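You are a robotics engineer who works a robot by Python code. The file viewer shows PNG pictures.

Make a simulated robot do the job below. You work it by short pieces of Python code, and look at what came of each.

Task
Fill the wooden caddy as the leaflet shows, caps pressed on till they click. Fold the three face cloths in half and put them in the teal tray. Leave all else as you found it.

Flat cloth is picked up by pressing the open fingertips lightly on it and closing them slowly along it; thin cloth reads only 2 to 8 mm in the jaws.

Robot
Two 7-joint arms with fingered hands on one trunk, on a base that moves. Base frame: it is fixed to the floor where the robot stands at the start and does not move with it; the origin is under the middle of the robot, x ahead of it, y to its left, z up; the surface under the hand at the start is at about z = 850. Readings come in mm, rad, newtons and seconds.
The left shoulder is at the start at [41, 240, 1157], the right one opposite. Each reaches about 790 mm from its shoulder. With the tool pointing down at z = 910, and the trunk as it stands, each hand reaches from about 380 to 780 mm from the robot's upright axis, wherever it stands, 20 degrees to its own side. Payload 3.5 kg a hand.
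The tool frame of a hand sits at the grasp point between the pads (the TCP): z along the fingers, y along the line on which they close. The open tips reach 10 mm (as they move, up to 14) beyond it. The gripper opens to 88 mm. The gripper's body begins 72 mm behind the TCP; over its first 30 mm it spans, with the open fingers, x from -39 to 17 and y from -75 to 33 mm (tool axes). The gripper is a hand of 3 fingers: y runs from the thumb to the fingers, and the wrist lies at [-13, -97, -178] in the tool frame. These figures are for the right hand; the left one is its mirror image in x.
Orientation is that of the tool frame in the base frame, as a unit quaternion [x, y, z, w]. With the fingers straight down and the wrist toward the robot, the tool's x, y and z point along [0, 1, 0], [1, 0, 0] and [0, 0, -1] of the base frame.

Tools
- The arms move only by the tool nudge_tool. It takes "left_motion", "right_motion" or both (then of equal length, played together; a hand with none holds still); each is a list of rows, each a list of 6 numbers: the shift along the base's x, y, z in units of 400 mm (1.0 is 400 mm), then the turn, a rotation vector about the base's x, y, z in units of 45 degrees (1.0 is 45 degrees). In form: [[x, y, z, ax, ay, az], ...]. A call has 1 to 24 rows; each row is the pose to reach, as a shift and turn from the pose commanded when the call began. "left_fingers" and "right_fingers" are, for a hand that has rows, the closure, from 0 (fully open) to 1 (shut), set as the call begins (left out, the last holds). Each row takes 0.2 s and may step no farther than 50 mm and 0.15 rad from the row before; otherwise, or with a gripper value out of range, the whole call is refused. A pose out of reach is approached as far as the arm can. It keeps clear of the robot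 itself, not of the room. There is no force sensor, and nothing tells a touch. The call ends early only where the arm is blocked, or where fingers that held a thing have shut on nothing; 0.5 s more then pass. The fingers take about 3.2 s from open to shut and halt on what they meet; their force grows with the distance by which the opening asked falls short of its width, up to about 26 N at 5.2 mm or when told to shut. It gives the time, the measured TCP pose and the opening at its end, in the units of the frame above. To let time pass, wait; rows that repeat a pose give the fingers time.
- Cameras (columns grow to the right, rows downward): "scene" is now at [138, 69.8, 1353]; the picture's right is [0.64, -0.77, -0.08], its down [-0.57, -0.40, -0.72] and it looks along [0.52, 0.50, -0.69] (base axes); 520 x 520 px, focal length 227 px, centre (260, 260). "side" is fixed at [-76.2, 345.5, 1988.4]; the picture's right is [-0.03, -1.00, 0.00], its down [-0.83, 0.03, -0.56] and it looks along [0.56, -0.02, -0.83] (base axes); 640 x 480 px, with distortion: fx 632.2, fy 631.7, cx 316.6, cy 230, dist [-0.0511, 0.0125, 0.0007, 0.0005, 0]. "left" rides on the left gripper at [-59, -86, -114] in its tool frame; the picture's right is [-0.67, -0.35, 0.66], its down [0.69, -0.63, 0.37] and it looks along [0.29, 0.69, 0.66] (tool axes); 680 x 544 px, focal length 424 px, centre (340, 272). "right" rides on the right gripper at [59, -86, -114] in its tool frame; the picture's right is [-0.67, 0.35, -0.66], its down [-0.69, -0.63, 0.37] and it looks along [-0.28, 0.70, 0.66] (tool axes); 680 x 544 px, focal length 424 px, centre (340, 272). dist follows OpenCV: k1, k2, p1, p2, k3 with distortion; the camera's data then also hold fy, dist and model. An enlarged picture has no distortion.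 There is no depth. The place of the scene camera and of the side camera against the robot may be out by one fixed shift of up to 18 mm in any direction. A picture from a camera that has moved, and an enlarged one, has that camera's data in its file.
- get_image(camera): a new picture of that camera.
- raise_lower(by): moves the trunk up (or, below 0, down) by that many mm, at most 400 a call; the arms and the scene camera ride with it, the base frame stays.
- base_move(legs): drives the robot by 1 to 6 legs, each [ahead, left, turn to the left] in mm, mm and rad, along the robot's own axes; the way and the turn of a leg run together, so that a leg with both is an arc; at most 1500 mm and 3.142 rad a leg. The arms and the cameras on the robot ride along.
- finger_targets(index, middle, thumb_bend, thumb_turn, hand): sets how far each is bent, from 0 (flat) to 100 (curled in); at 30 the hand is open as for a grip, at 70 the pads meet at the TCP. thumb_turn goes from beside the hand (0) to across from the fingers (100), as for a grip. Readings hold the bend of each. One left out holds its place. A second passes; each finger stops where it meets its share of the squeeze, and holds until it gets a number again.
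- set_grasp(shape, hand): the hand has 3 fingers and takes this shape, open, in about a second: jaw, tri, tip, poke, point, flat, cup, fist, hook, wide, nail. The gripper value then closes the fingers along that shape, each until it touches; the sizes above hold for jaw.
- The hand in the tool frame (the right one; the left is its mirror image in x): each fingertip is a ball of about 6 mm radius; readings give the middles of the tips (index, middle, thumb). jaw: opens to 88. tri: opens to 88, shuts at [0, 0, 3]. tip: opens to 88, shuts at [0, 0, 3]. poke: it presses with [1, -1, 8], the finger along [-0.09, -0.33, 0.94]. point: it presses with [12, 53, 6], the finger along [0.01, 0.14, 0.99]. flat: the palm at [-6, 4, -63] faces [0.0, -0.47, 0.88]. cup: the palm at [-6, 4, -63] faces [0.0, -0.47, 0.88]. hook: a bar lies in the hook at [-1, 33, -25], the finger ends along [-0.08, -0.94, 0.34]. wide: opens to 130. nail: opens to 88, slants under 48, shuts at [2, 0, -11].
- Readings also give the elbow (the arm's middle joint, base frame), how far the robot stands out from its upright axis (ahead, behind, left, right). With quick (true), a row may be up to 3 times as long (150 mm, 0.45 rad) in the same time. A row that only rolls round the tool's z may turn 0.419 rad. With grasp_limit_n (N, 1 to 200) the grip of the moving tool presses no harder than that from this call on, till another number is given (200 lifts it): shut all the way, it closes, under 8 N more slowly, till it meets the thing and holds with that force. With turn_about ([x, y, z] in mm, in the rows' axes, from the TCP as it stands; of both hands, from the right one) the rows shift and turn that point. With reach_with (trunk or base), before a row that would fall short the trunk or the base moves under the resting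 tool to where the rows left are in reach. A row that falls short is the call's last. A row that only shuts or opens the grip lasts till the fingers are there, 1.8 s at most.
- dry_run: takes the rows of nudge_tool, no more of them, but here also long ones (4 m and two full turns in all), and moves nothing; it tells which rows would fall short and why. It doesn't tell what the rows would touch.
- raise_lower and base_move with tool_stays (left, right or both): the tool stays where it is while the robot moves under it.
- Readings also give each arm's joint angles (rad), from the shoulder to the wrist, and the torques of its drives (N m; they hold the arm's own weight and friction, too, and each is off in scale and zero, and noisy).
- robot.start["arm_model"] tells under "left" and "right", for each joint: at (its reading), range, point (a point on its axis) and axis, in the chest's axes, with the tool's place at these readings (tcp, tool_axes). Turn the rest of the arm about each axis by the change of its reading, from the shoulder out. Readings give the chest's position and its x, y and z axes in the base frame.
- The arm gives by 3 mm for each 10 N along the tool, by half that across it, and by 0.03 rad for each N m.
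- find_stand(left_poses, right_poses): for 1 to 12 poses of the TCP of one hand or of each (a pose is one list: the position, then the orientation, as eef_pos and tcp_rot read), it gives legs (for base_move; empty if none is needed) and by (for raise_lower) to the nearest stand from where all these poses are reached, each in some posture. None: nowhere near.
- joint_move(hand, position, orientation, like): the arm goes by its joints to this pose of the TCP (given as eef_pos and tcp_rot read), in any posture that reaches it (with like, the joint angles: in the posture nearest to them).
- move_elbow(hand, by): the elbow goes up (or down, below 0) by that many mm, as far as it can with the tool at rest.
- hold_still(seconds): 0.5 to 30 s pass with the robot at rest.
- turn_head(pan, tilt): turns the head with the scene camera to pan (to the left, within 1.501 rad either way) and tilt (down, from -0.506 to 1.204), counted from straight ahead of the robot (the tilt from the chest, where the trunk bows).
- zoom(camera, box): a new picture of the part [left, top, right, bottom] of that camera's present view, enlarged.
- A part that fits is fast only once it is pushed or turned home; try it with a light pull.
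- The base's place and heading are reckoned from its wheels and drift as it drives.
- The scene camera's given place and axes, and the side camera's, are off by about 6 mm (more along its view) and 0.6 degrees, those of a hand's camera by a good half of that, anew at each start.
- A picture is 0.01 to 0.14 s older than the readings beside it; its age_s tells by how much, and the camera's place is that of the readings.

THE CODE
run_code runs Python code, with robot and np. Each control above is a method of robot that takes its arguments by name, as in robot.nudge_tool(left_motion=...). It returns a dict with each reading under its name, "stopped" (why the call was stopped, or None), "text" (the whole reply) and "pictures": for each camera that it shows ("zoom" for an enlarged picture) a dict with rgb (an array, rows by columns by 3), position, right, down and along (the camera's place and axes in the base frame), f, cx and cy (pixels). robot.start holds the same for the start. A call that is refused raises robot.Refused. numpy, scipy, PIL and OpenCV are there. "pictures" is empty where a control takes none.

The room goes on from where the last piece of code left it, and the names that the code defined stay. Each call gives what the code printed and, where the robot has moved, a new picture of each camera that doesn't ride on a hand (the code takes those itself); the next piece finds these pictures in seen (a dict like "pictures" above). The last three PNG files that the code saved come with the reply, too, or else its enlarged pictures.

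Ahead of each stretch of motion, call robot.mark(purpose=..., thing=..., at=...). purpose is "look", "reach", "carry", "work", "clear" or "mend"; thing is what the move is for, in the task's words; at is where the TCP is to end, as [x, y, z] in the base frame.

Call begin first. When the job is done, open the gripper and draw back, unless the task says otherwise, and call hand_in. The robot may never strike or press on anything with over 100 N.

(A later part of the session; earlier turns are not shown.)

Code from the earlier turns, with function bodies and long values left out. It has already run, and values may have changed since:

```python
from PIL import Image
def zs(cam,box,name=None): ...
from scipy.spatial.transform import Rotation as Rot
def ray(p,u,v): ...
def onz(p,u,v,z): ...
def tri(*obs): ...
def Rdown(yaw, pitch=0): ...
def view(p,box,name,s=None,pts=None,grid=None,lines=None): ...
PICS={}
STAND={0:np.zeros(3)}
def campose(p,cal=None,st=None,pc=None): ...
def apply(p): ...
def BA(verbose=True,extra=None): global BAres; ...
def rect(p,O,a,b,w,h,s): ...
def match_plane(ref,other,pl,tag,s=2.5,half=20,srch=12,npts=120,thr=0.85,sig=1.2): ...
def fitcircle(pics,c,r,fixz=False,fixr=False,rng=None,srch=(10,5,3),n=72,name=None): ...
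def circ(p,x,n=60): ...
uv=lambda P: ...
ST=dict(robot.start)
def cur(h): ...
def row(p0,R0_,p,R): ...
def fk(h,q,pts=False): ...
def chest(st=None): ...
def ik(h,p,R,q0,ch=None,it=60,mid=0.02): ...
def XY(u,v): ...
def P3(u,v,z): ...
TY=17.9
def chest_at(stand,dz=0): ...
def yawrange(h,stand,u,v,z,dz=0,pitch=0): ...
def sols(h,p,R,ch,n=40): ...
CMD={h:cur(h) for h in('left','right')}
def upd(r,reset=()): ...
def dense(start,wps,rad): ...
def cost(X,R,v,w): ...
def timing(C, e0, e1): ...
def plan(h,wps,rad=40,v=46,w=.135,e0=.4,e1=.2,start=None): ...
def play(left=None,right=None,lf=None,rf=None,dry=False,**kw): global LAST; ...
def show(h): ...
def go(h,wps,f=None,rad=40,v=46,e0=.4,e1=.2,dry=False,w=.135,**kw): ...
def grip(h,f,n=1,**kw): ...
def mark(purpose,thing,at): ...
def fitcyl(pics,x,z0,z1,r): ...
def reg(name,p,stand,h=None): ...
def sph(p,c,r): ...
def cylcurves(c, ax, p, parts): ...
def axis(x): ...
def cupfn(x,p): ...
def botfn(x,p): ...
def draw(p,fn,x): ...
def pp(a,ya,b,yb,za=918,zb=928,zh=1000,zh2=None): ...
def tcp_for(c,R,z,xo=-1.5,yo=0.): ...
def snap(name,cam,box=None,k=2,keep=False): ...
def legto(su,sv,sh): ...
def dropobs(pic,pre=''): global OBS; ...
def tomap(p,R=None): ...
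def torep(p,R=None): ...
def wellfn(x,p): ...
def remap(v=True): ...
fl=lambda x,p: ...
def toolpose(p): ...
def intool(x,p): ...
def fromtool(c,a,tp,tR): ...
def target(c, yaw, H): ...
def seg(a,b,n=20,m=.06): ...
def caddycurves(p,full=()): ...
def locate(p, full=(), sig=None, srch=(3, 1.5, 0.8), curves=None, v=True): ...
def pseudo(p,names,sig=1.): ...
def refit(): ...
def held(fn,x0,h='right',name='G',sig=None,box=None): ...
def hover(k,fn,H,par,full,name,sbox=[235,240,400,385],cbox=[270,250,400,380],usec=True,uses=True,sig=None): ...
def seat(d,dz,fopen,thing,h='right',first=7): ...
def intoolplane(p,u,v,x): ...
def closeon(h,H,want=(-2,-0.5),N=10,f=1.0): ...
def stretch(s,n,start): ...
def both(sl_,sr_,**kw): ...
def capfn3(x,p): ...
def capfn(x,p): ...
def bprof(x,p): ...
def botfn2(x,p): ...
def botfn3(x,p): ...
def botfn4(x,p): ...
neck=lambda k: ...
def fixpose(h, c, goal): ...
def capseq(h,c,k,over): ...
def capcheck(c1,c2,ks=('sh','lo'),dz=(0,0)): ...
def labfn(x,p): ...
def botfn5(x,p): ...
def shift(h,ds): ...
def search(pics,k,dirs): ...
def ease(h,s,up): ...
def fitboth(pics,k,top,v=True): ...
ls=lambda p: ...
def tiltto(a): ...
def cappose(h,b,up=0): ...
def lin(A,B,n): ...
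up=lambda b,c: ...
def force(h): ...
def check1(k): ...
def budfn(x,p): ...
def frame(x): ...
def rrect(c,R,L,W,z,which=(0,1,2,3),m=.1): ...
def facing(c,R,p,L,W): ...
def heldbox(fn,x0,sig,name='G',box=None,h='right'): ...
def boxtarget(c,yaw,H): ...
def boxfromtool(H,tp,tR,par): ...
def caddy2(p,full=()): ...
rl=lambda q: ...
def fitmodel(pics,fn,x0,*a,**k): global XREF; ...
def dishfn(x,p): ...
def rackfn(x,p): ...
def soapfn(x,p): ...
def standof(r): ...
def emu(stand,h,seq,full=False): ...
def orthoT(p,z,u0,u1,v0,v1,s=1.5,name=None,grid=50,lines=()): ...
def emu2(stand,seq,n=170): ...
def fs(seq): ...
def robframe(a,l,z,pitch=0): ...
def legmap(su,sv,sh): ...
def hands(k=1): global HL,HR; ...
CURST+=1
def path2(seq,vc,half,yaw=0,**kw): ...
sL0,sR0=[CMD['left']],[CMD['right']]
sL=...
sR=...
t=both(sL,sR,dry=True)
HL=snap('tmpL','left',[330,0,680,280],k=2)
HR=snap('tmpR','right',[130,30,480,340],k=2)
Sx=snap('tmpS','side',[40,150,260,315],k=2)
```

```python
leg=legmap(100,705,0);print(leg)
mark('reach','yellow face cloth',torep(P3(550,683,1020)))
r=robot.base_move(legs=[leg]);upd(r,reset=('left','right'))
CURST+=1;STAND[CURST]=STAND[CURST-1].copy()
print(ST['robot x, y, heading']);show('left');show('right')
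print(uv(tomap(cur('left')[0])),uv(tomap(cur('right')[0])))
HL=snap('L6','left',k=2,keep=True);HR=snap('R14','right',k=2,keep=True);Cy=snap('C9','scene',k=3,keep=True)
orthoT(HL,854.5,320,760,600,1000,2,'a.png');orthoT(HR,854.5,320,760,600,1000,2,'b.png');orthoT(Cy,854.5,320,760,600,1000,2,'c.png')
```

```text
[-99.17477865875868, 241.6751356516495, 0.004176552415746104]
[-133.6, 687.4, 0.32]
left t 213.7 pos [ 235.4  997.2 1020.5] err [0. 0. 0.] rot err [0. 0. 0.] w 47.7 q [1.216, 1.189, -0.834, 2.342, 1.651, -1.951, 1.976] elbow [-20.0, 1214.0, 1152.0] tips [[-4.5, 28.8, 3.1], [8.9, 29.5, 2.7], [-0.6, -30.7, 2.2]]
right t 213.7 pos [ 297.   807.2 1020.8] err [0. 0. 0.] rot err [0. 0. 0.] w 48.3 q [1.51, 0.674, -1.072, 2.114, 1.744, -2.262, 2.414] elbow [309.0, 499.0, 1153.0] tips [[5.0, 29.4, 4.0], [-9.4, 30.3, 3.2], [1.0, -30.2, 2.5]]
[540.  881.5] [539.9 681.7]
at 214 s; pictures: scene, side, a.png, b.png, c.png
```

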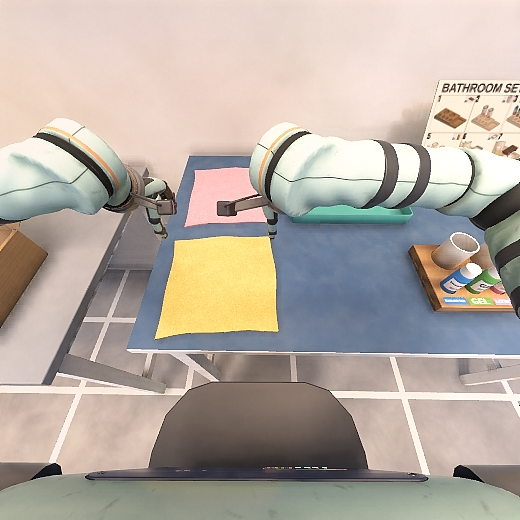

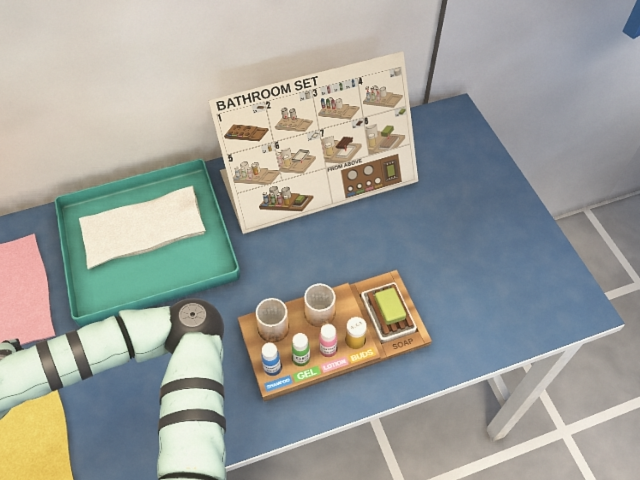

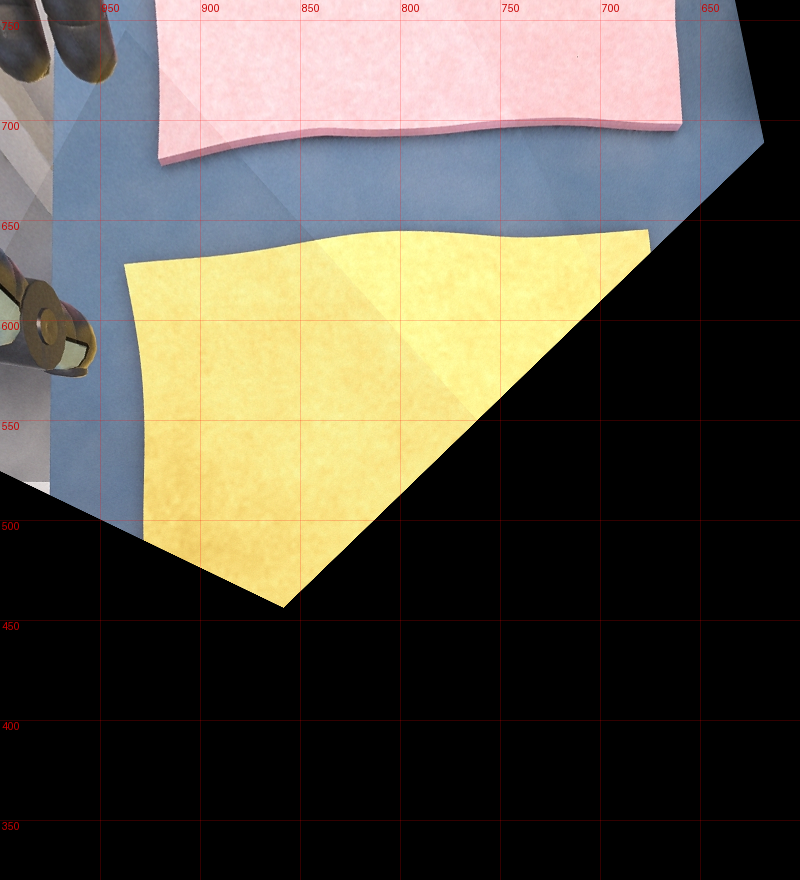

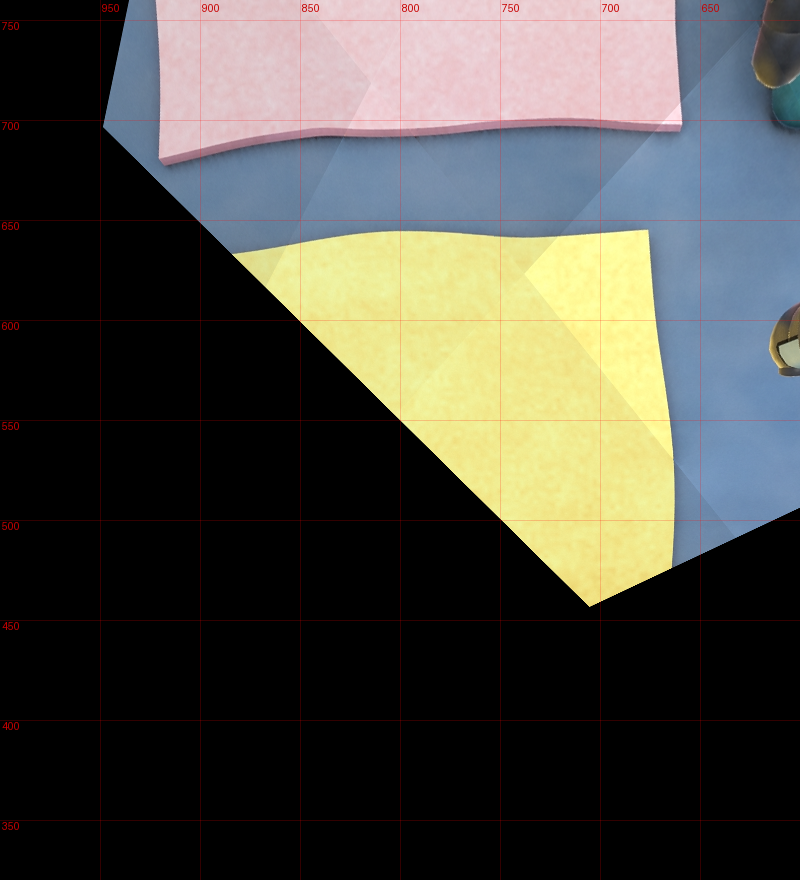

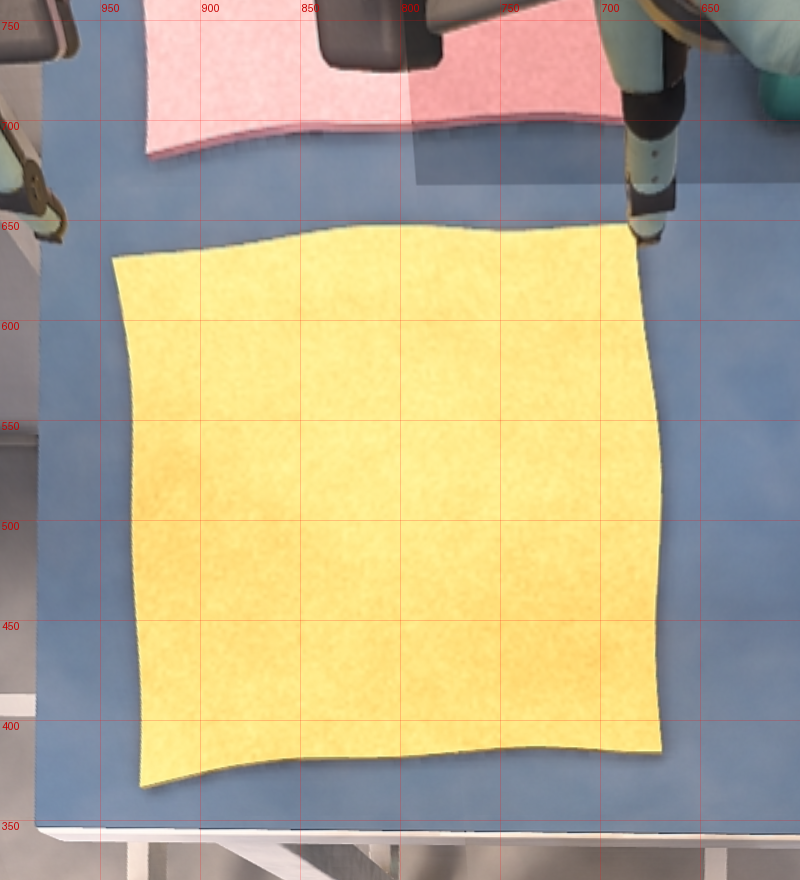

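```python
view(Cy,[0,350,700,1250],'a.png',s=1,grid=100)
print([ (n,PICS[n]['stand']) for n in PICS if PICS[n]['cam']=='scene'])
for n in('C0',):
    print(PICS[n]['rgb'].shape);view(PICS[n],[0,0,*PICS[n]['rgb'].shape[1::-1]],'b.png',grid=100)
```

```text
[('C0', 0), ('C1', 0), ('C2', 1), ('C6b', 2), ('C8', 3), ('C9', 5)]
(1620, 2760, 3)
at 214 s; pictures: a.png, b.png
```

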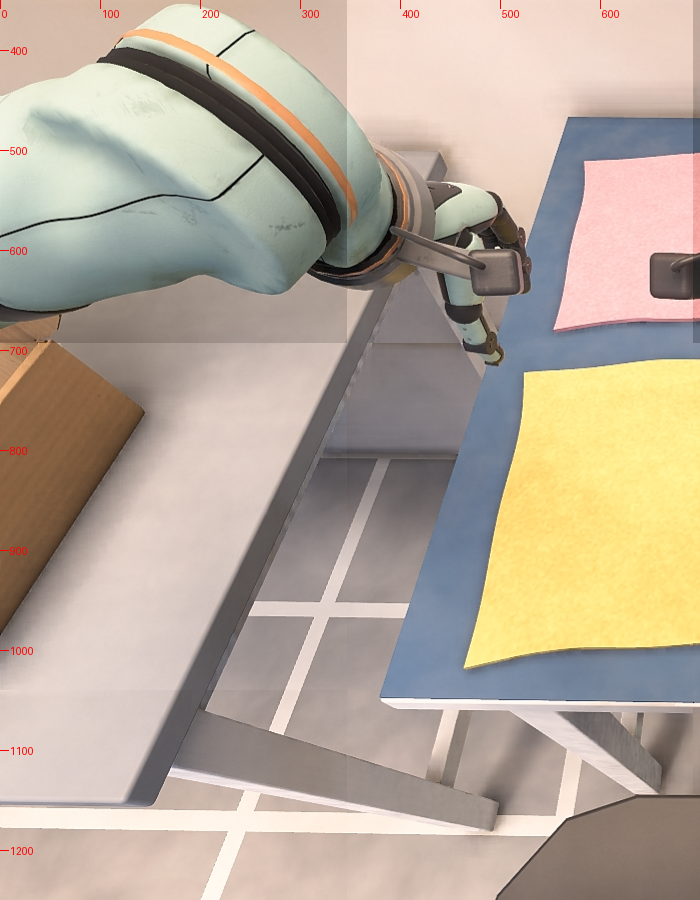

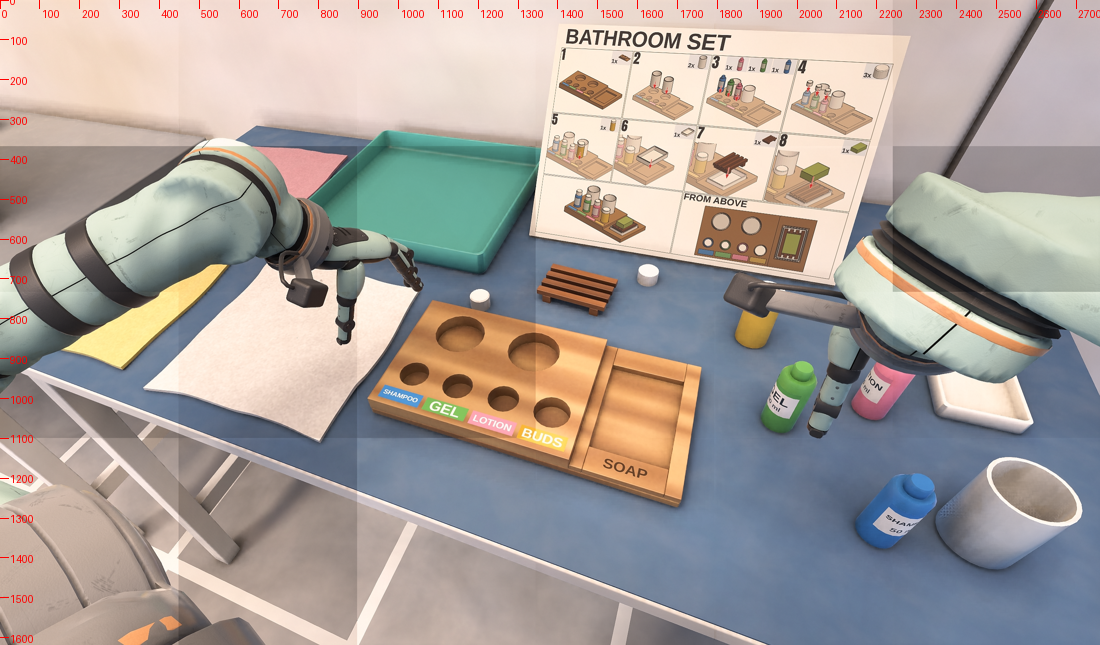

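```python
X,e=tri((PICS['C8'],270,513),(Cy,441,503))[:2];print(uv(X),X[2],e)
for zt in(X[2],850):
    B=onz(Cy,145,761,zt);B2=onz(Cy,0,988,zt);o,d=ray(Cy,50,692);s=np.dot(B[:2]-o[:2],d[:2])/np.dot(d[:2],d[:2]);T=o+d*s
    print(zt,uv(B),uv(B2),'top',uv(T),T[2],'table corner',uv(onz(Cy,130,1152,zt)))
```

```text
[1040.1 1157. ] 798.6609826679546 [2.9, 2.9]
798.6609826679546 [ 625.2 1331.1] [ 402.9 1330.5] top [ 623.8 1332. ] 901.8668312926011 table corner [ 288.1 1165.6]
850 [ 588.9 1272.6] [ 387.5 1272.1] top [ 587.6 1273.4] 943.5005976154052 table corner [ 283.5 1122.7]
at 214 s; pictures: none, as the robot has not moved
```

```python
GL=torep(P3(499.7,896,861.5),Rdown(TY+3.7));GR=torep(P3(512,696,861.5),Rdown(TY+3.7))
sL=plan('left',[(GL[0]+[0,0,50],GL[1]),GL],e1=.08);sR=plan('right',[(GR[0]+[0,0,50],GR[1]),GR],e1=.08)
t=both(sL,sR,dry=True);print(t)
if 'every row is in reach' in t:
    mark('reach','yellow face cloth',GR[0])
    both(sL,sR)
    hands()
```

```text
every row is in reach
left fingertips at the last pose, as now bent (base frame): [[221.0, 1004.0, 858.0], [217.0, 1018.0, 858.0], [163.0, 987.0, 859.0]]
right fingertips at the last pose, as now bent (base frame): [[291.0, 827.0, 857.0], [297.0, 814.0, 858.0], [237.0, 801.0, 858.0]]
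left t 215.5 pos [191.8 998.  862.6] err [-0.7 -0.5  1.1] rot err [ 0.2  0.  -0.2] w 47.8 q [0.801, 1.105, -1.026, 2.388, 1.023, -1.806, 2.032] elbow [-65.0, 1210.0, 1056.0] tips [[-5.8, 29.7, 3.0], [8.9, 29.5, 2.7], [-0.1, -30.6, 1.7]]
right t 215.5 pos [265.9 811.3 862.8] err [-0.2 -0.8  1.3] rot err [-0.1 -0.1 -0.1] w 48.3 q [1.154, 0.546, -1.271, 2.077, 1.161, -2.058, 2.274] elbow [279.0, 493.0, 1034.0] tips [[5.0, 29.4, 4.0], [-9.4, 30.3, 3.2], [1.0, -30.2, 2.5]]
at 215 s; pictures: scene, side, a.png, b.png
```

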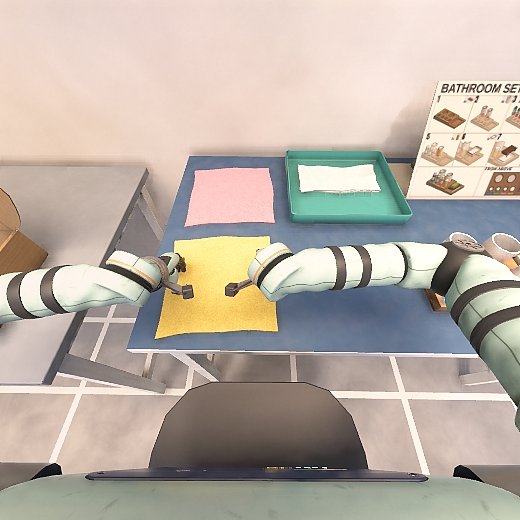

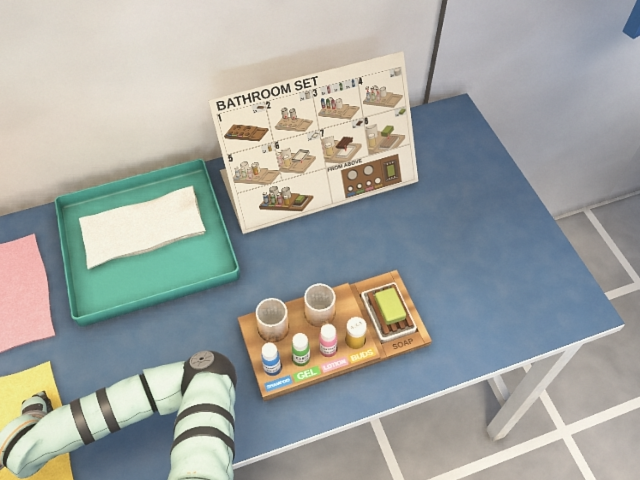

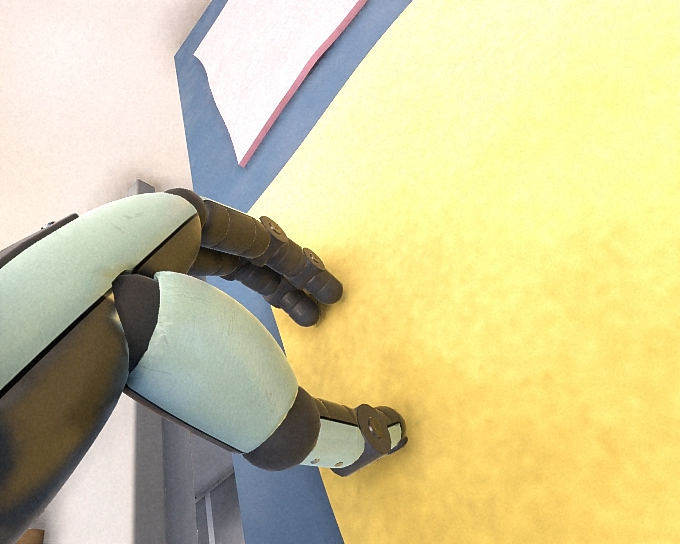

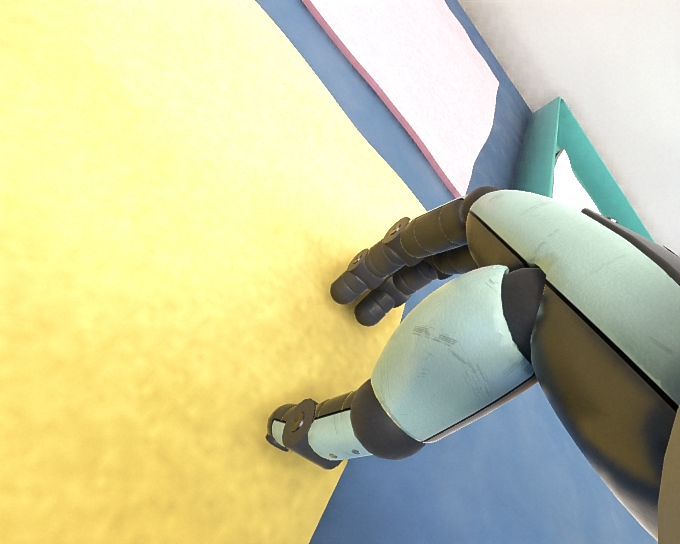

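```python
mark('reach','yellow face cloth',GR[0])
play(left=[CMD['left']]*2,right=[CMD['right']]*2,lf=1,rf=1,grasp_limit_n=20)
show('left');show('right')
a=zs('left',[260,240,480,460],'a.png');b=zs('right',[200,240,420,460],'b.png')
Cw=snap('tmpC','scene',[130,200,310,380],k=2);orthoT(Cw,854.5,320,760,600,1000,2,'c.png')
```

```text
left t 218.8 pos [192.9 996.7 862.7] err [ 0.4 -1.8  1.2] rot err [ 0.1 -0.1 -0.2] w 6.1 q [0.801, 1.105, -1.026, 2.389, 1.021, -1.806, 2.033] elbow [-65.0, 1210.0, 1055.0] tips [[-2.6, 9.0, 3.0], [9.0, 11.4, 2.3], [1.2, -4.0, 1.1]]
right t 218.8 pos [267.5 810.3 862.7] err [ 1.4 -1.8  1.2] rot err [-0.1 -0.1 -0.1] w 6.2 q [1.154, 0.546, -1.271, 2.079, 1.162, -2.059, 2.274] elbow [279.0, 493.0, 1034.0] tips [[5.5, 5.2, 3.5], [-8.5, 11.8, 0.9], [1.2, -7.3, 1.9]]
at 219 s; pictures: scene, side, a.png, b.png, c.png
```

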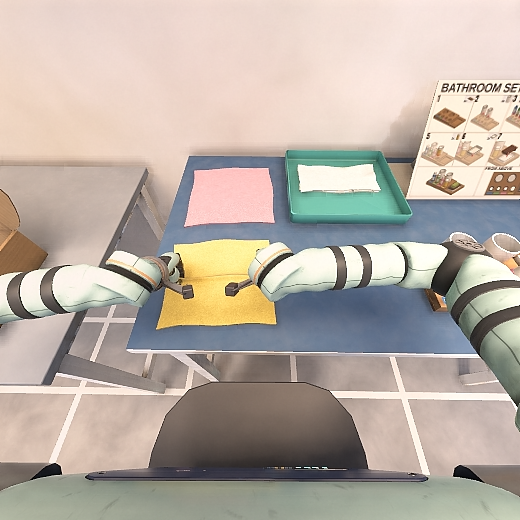

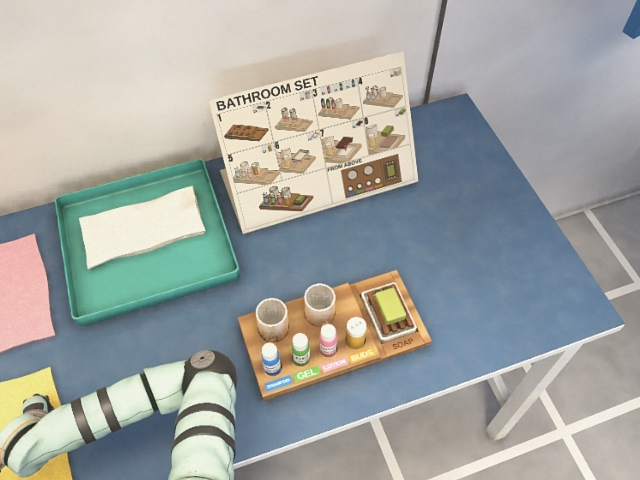

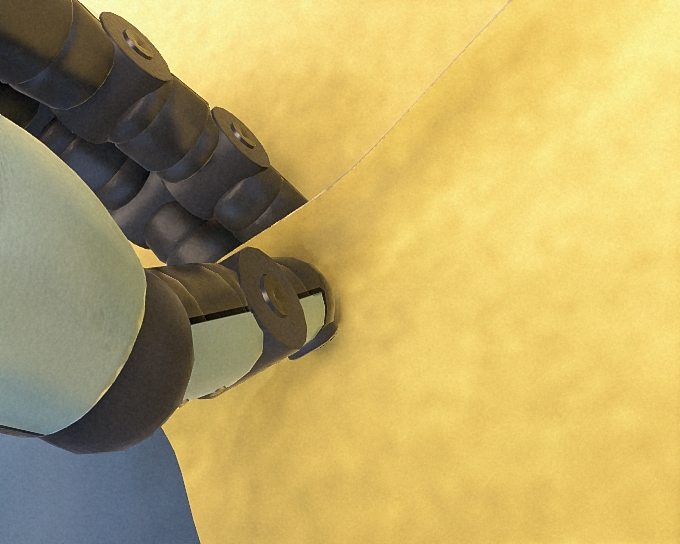

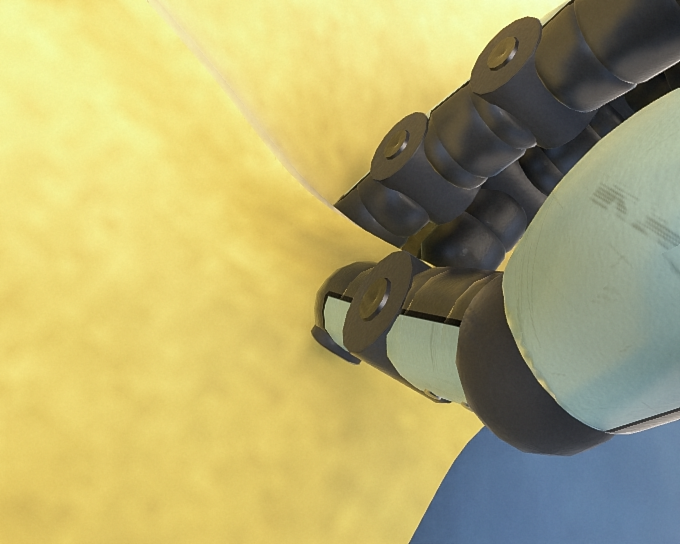

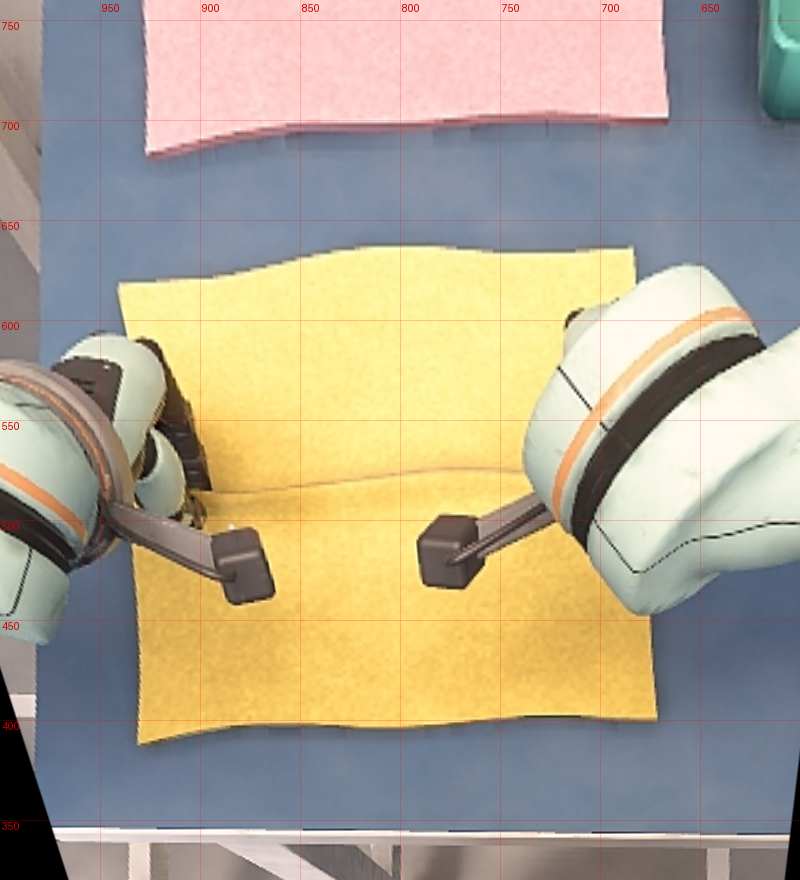

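```python
x,y,t=ST['robot x, y, heading'];b=uv(tomap([x,y,0]));print('base',b,np.degrees(t+STAND[CURST][2]/1000)-TY)
print(emu2((140,480,0),[(620,455,1010),(665,449,975),(735,449,965),(790,449,930),(825,449,897),(845,449,875),(845,449,930)]))
vc=b[1]-25
TL=torep(P3(575,vc+100.5,1012),Rdown(TY));TR=torep(P3(575,vc-100.5,1012),Rdown(TY))
ML=(CMD['left'][0]+[0,0,125],CMD['left'][1]);MR=(CMD['right'][0]+[0,0,125],CMD['right'][1])
sL=plan('left',[ML,TL],v=28,e0=.15,e1=.3);sR=plan('right',[MR,TR],v=28,e0=.15,e1=.3)
n=max(len(sL),len(sR));A=stretch(sL,n,CMD['left']);B=stretch(sR,n,CMD['right'])
print([round(float(np.linalg.norm(a[0]-b_[0])),1) for a,b_ in zip(A,B)],[round(a[0][2]-b_[0][2]) for a,b_ in zip(A,B)])
print(both(sL,sR,dry=True))
```

```text
base [ 93.4 700.8] 0.3336589687934044
every row is in reach
[200.4, 200.4, 200.4, 200.4, 200.8, 201.2, 199.8, 199.8, 200.8, 200.7, 200.6, 200.7, 201.0] [0, 1, 2, 3, 3, 3, 3, 0, 0, 0, 0, 0, 0]
every row is in reach
left fingertips at the last pose, as now bent (base frame): [[310.0, 908.0, 1009.0], [309.0, 920.0, 1010.0], [297.0, 907.0, 1011.0]]
right fingertips at the last pose, as now bent (base frame): [[366.0, 724.0, 1008.0], [378.0, 712.0, 1011.0], [356.0, 715.0, 1010.0]]
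at 219 s; pictures: scene, side
```

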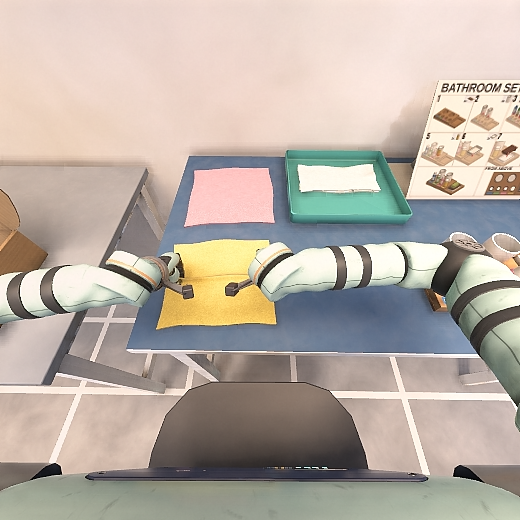

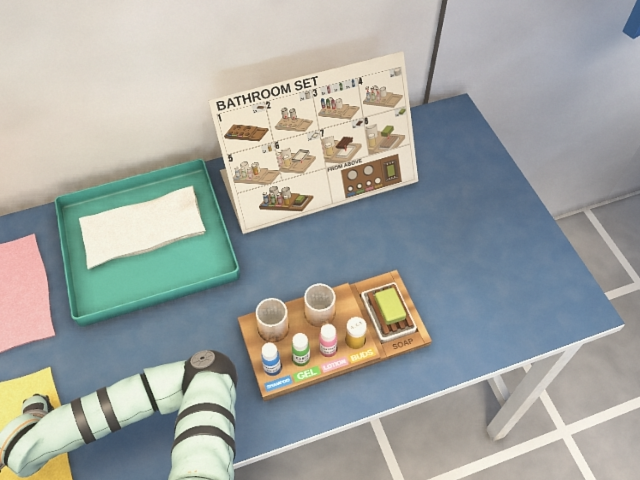

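```python
mark('work','yellow face cloth',TR[0])
both(sL,sR)
hands()
Cw=snap('tmpC','scene',[150,170,370,390],k=2);Image.fromarray(Cw['rgb']).save('c.png')
```

```text
left t 222.5 pos [ 301.1  907.6 1011.5] err [-0.1 -0.3 -0.5] rot err [0.  0.  0.1] w 6.1 q [1.391, 0.805, -0.991, 2.093, 1.625, -2.126, 2.161] elbow [80.0, 1143.0, 1135.0] tips [[-2.6, 9.0, 3.0], [8.6, 10.5, 1.4], [0.5, -4.1, 1.5]]
right t 222.5 pos [ 363.7  716.2 1011.6] err [ 0.4 -0.6 -0.4] rot err [ 0.2  0.  -0.2] w 2.1 q [1.255, 0.951, -0.862, 2.171, 1.609, -2.079, 2.021] elbow [291.0, 395.0, 1123.0] tips [[5.5, 5.2, 3.5], [-8.2, 9.0, 1.2], [1.4, -8.6, 2.0]]
at 223 s; pictures: scene, side, a.png, b.png, c.png
```

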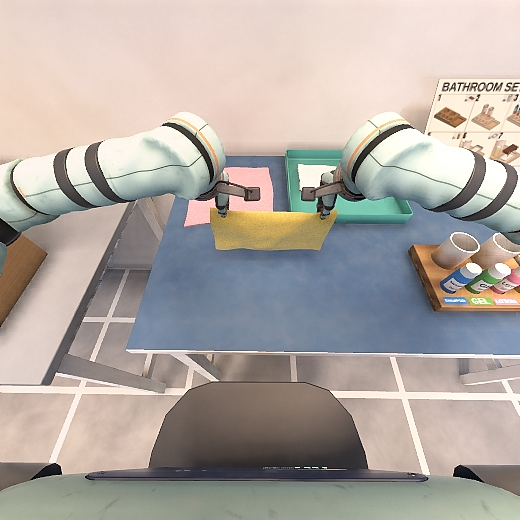

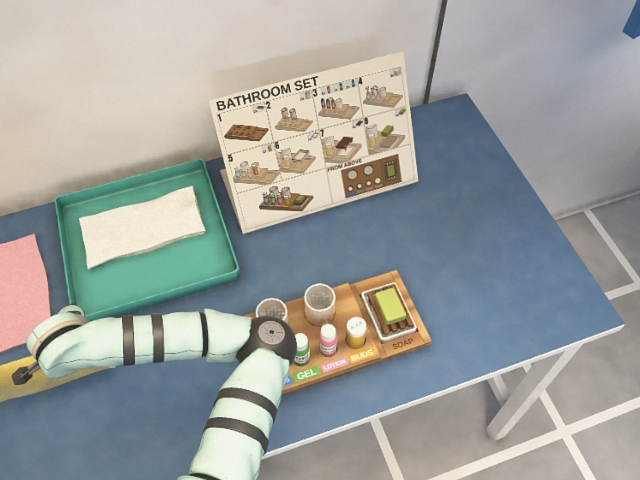

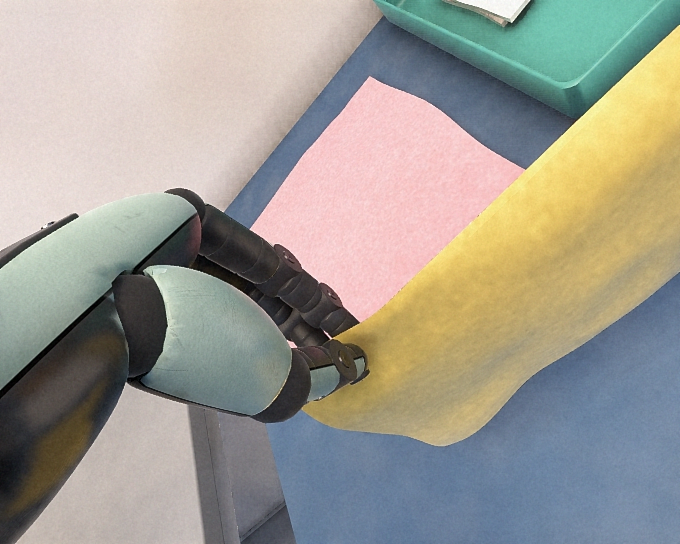

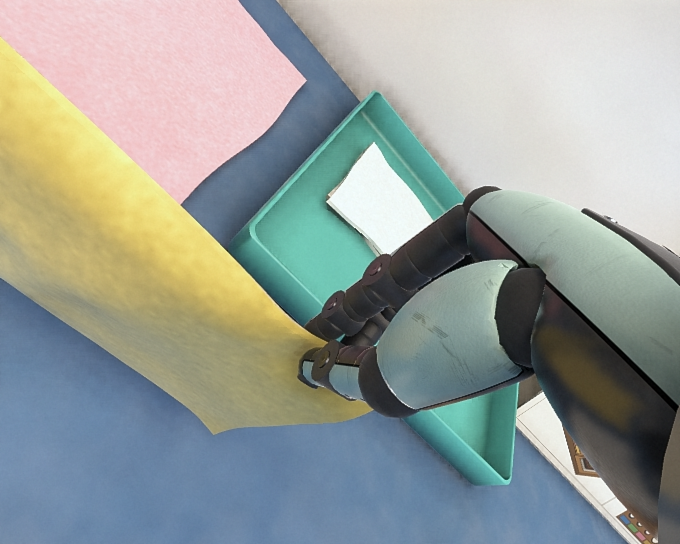

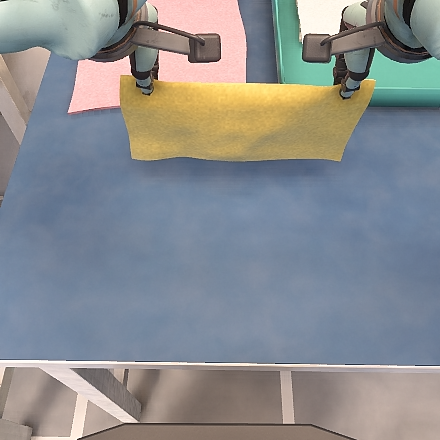

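```python
leg=legmap(140,474,0);print(leg)
mark('carry','yellow face cloth',torep(P3(621,349,1012)))
r=robot.base_move(legs=[leg]);upd(r,reset=('left','right'))
CURST+=1;STAND[CURST]=STAND[CURST-1].copy()
print(ST['robot x, y, heading']);show('left');show('right')
print(uv(tomap(cur('left')[0])),uv(tomap(cur('right')[0])))
HL=snap('tmpL','left',k=2);HR=snap('tmpR','right',k=2)
orthoT(HL,887,640,1060,240,660,2,'a.png');orthoT(HR,887,640,1060,240,660,2,'b.png');orthoT(HL,861,690,1030,270,630,2.4,'c.png')
```

```text
[46.00149130427435, -227.00457726167838, -0.005823447584253905]
[-16.3, 488.6, 0.306]
left t 225.8 pos [ 416.5  701.2 1011.6] err [0. 0. 0.] rot err [0. 0. 0.] w 6.1 q [1.388, 0.806, -0.988, 2.096, 1.623, -2.122, 2.15] elbow [197.0, 939.0, 1135.0] tips [[-2.6, 9.0, 3.0], [8.6, 10.5, 1.4], [0.5, -4.1, 1.5]]
right t 225.8 pos [ 477.4  509.5 1011.6] err [0. 0. 0.] rot err [0. 0. 0.] w 2.1 q [1.257, 0.951, -0.864, 2.171, 1.609, -2.08, 2.023] elbow [403.0, 189.0, 1123.0] tips [[5.5, 5.2, 3.5], [-8.2, 9.0, 1.2], [1.4, -8.6, 2.0]]
[620.7 544. ] [619.3 342.8]
at 226 s; pictures: scene, side, a.png, b.png, c.png
```

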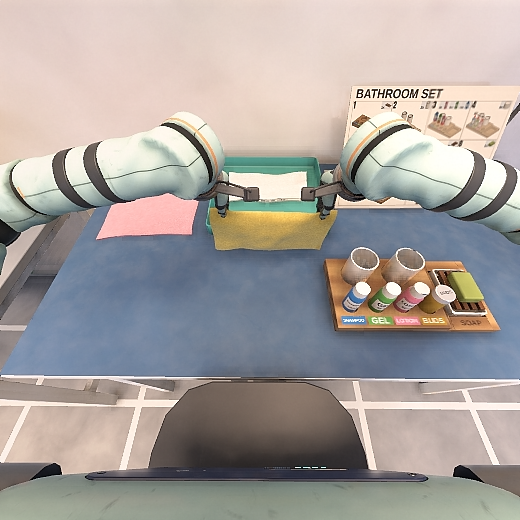

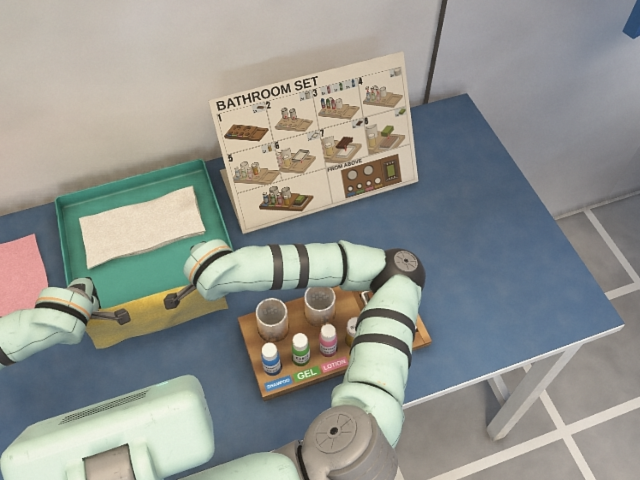

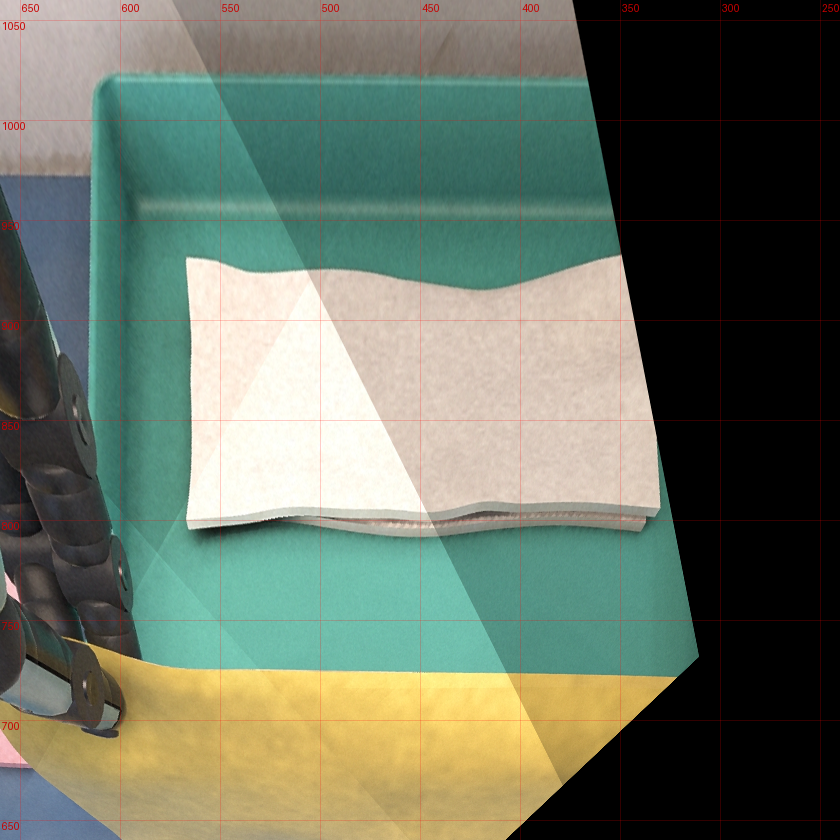

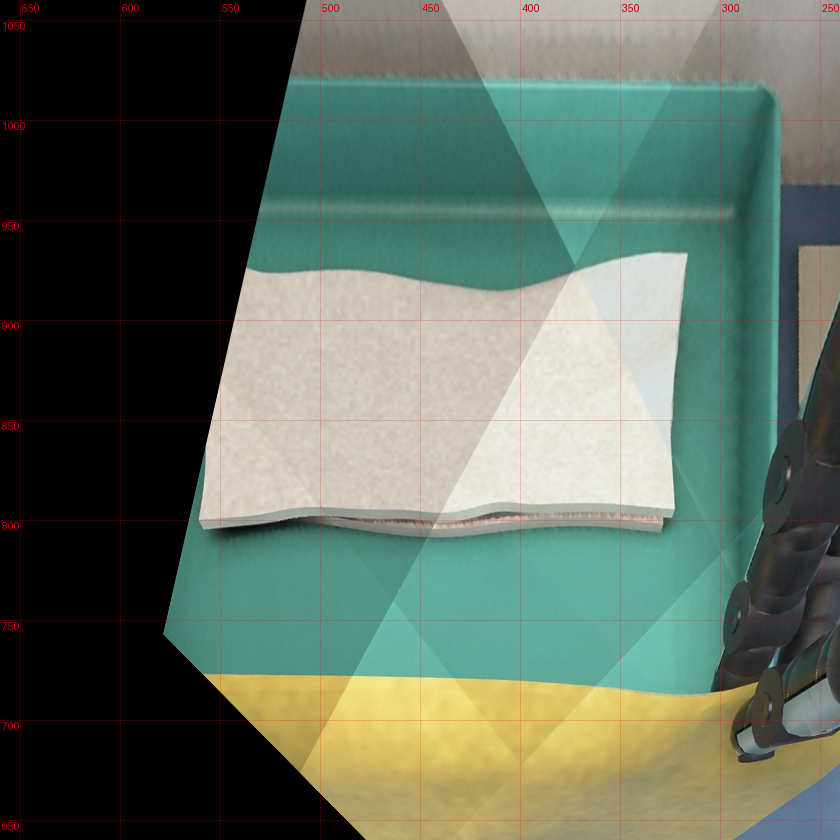

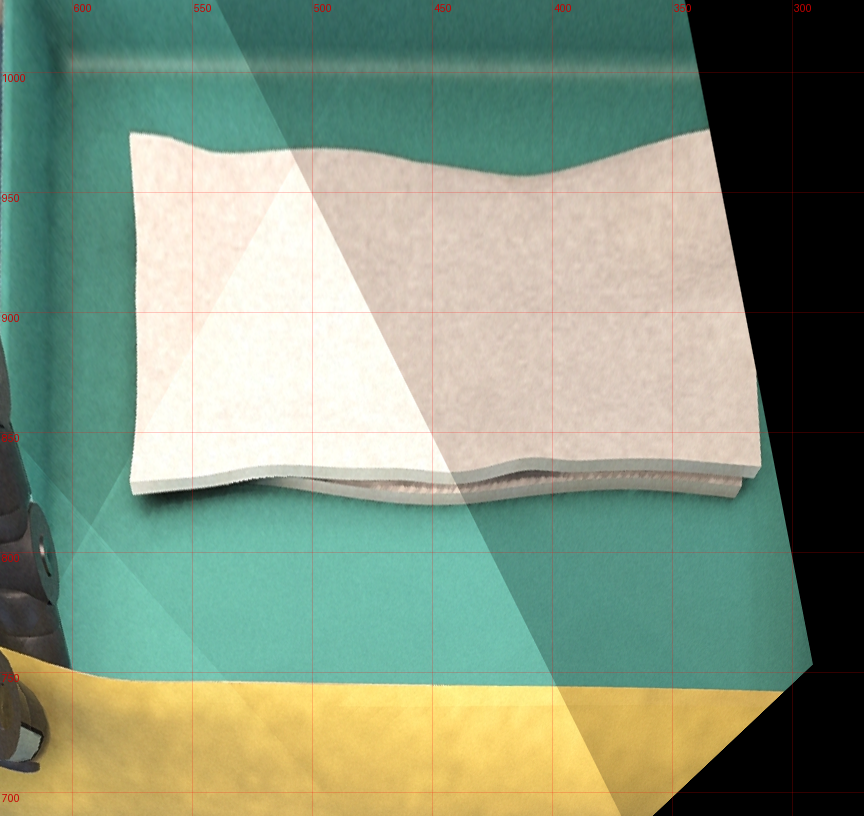

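```python
sL,sR=path2([(668,975),(735,965),(790,935),(832,906),(850,890),(852,879)],444,100.6,v=24,e0=.3,e1=.2,rad=25)
print(len(sL),len(sR));t=both(sL,sR,dry=True);print(t)
if 'every row is in reach' in t:
    mark('carry','yellow face cloth',sR[-1][0]);both(sL,sR)
    hands()
    Cw=snap('tmpC','scene',[180,130,350,300],k=2);orthoT(Cw,860,640,1060,240,660,2,'c.png')
```

```text
15 15
every row is in reach
left fingertips at the last pose, as now bent (base frame): [[646.0, 773.0, 876.0], [643.0, 785.0, 878.0], [633.0, 772.0, 878.0]]
right fingertips at the last pose, as now bent (base frame): [[701.0, 589.0, 875.0], [710.0, 577.0, 878.0], [691.0, 581.0, 877.0]]
left t 229.5 pos [637.  773.7 879.4] err [0.8 0.4 0.4] rot err [ 0.   0.3 -0.3] w 6.1 q [1.389, 0.314, -0.967, 0.712, 1.068, -1.19, 1.068] elbow [257.0, 815.0, 1086.0] tips [[-2.6, 9.0, 4.3], [8.6, 10.5, 1.4], [0.5, -4.1, 1.5]]
right t 229.5 pos [698.5 582.6 879.5] err [0.  0.6 0.5] rot err [ 0.1  0.2 -0.2] w 2.1 q [1.309, 0.428, -0.878, 0.827, 1.063, -1.213, 0.995] elbow [402.0, 339.0, 1074.0] tips [[5.5, 5.2, 3.5], [-8.2, 9.0, 1.2], [1.0, -7.0, 2.1]]
at 230 s; pictures: scene, side, a.png, b.png, c.png
```

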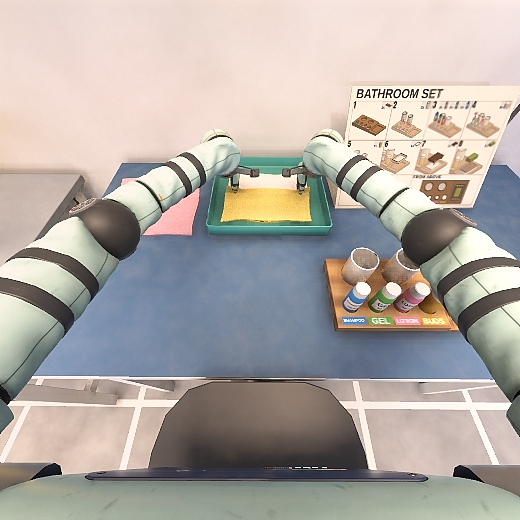

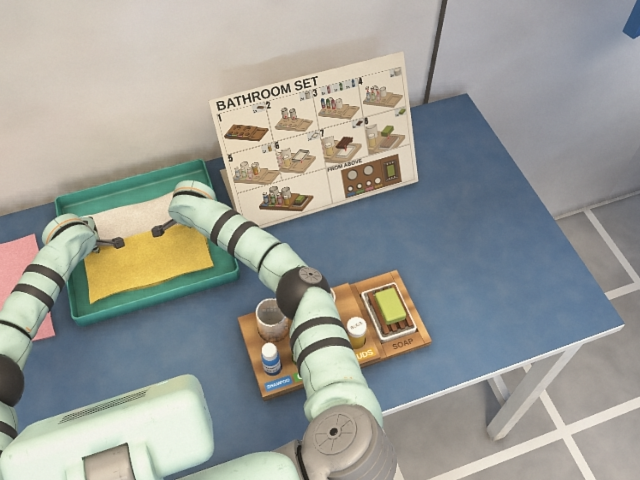

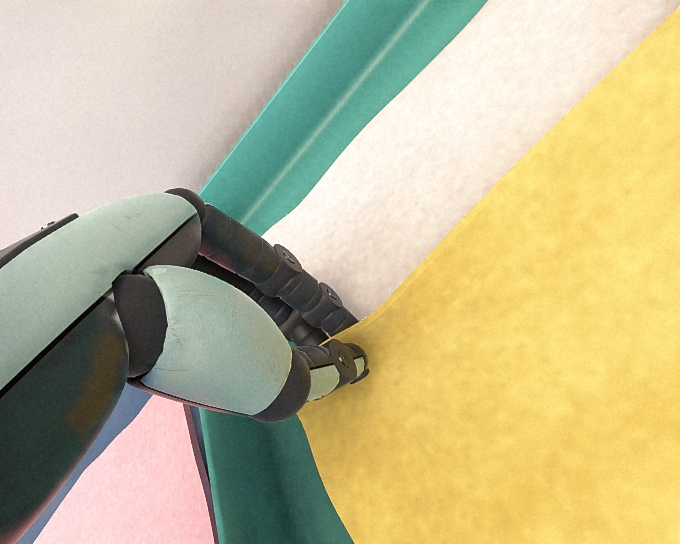

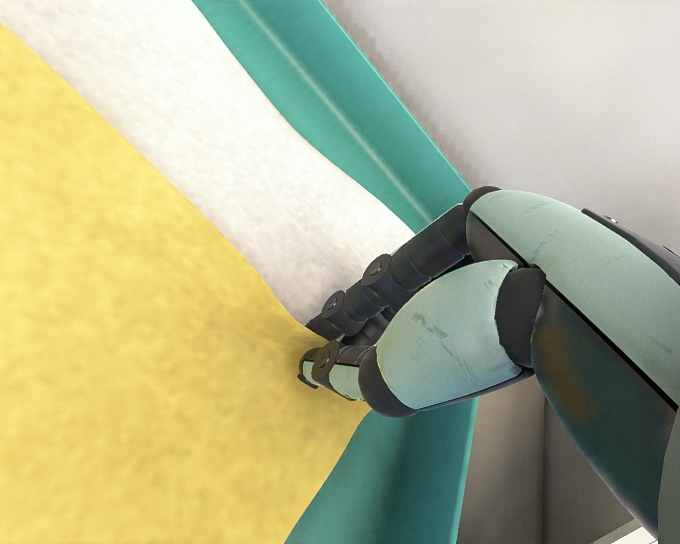

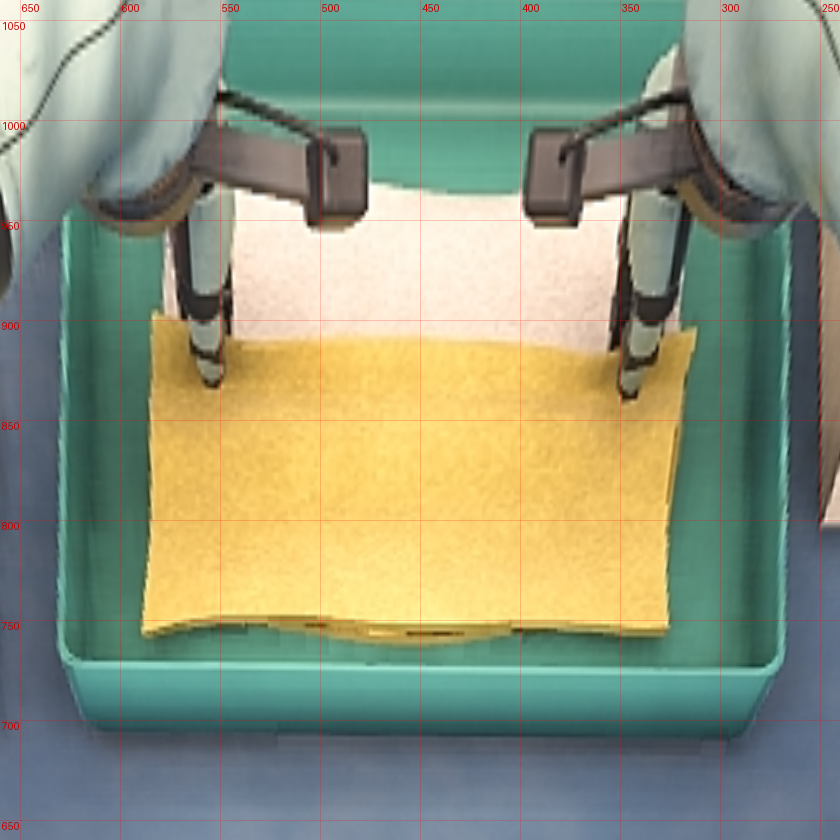

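```python
for st in((145,690,0),(150,680,3),(140,700,0),(145,660,0)):
    print(st,emu2(st,[(750,800,1010),(815,800,930),(820,800,862),(815,800,990),(700,720,1012)]))
mark('clear','yellow face cloth',torep(P3(740,470,1010)))
play(left=[CMD['left']],right=[CMD['right']],lf=.62,rf=.62)
print(ST['left_gripper_width'],ST['right_gripper_width'])
sL=plan('left',[torep(P3(852,544.6,935),Rdown(TY)),torep(P3(810,585,995),Rdown(TY)),torep(P3(740,670,1010),Rdown(TY))],v=44,e0=.15,e1=.3)
sR=plan('right',[torep(P3(852,343.4,935),Rdown(TY)),torep(P3(810,385,995),Rdown(TY)),torep(P3(740,470,1010),Rdown(TY))],v=44,e0=.15,e1=.3)
t=both(sL,sR,dry=True);print(t)
if 'every row is in reach' in t:
    both(sL,sR,lf=.46,rf=.46)
    hands()
    Sx=snap('tmpS','side',[40,150,260,335],k=2);orthoT(Sx,861,670,1030,270,630,2.4,'c.png')
```

```text
(145, 690, 0) every row is in reach
(150, 680, 3) every row is in reach
(140, 700, 0) every row is in reach
(145, 660, 0) every row is in reach
33.1 33.6
every row is in reach
left fingertips at the last pose, as now bent (base frame): [[513.0, 860.0, 1006.0], [510.0, 874.0, 1007.0], [468.0, 850.0, 1007.0]]
right fingertips at the last pose, as now bent (base frame): [[573.0, 680.0, 1006.0], [577.0, 666.0, 1007.0], [530.0, 660.0, 1007.0]]
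left t 234.4 pos [ 491.   857.8 1010.4] err [ 0.1 -0.1  0.4] rot err [-0.   0.2 -0.3] w 47.4 q [1.232, 0.958, -0.789, 1.712, 1.452, -1.731, 1.433] elbow [151.0, 978.0, 1120.0] tips [[-5.0, 28.6, 3.3], [10.3, 29.4, 3.5], [0.1, -30.9, 2.6]]
right t 234.4 pos [ 552.8  667.5 1010.5] err [ 0.  -0.2  0.5] rot err [ 0.1 -0.1  0.2] w 48.3 q [1.435, 0.433, -0.874, 1.435, 1.33, -1.937, 1.695] elbow [409.0, 352.0, 1111.0] tips [[4.9, 29.0, 4.2], [-8.7, 30.2, 3.5], [0.6, -31.1, 3.0]]
at 234 s; pictures: scene, side, a.png, b.png, c.png
```

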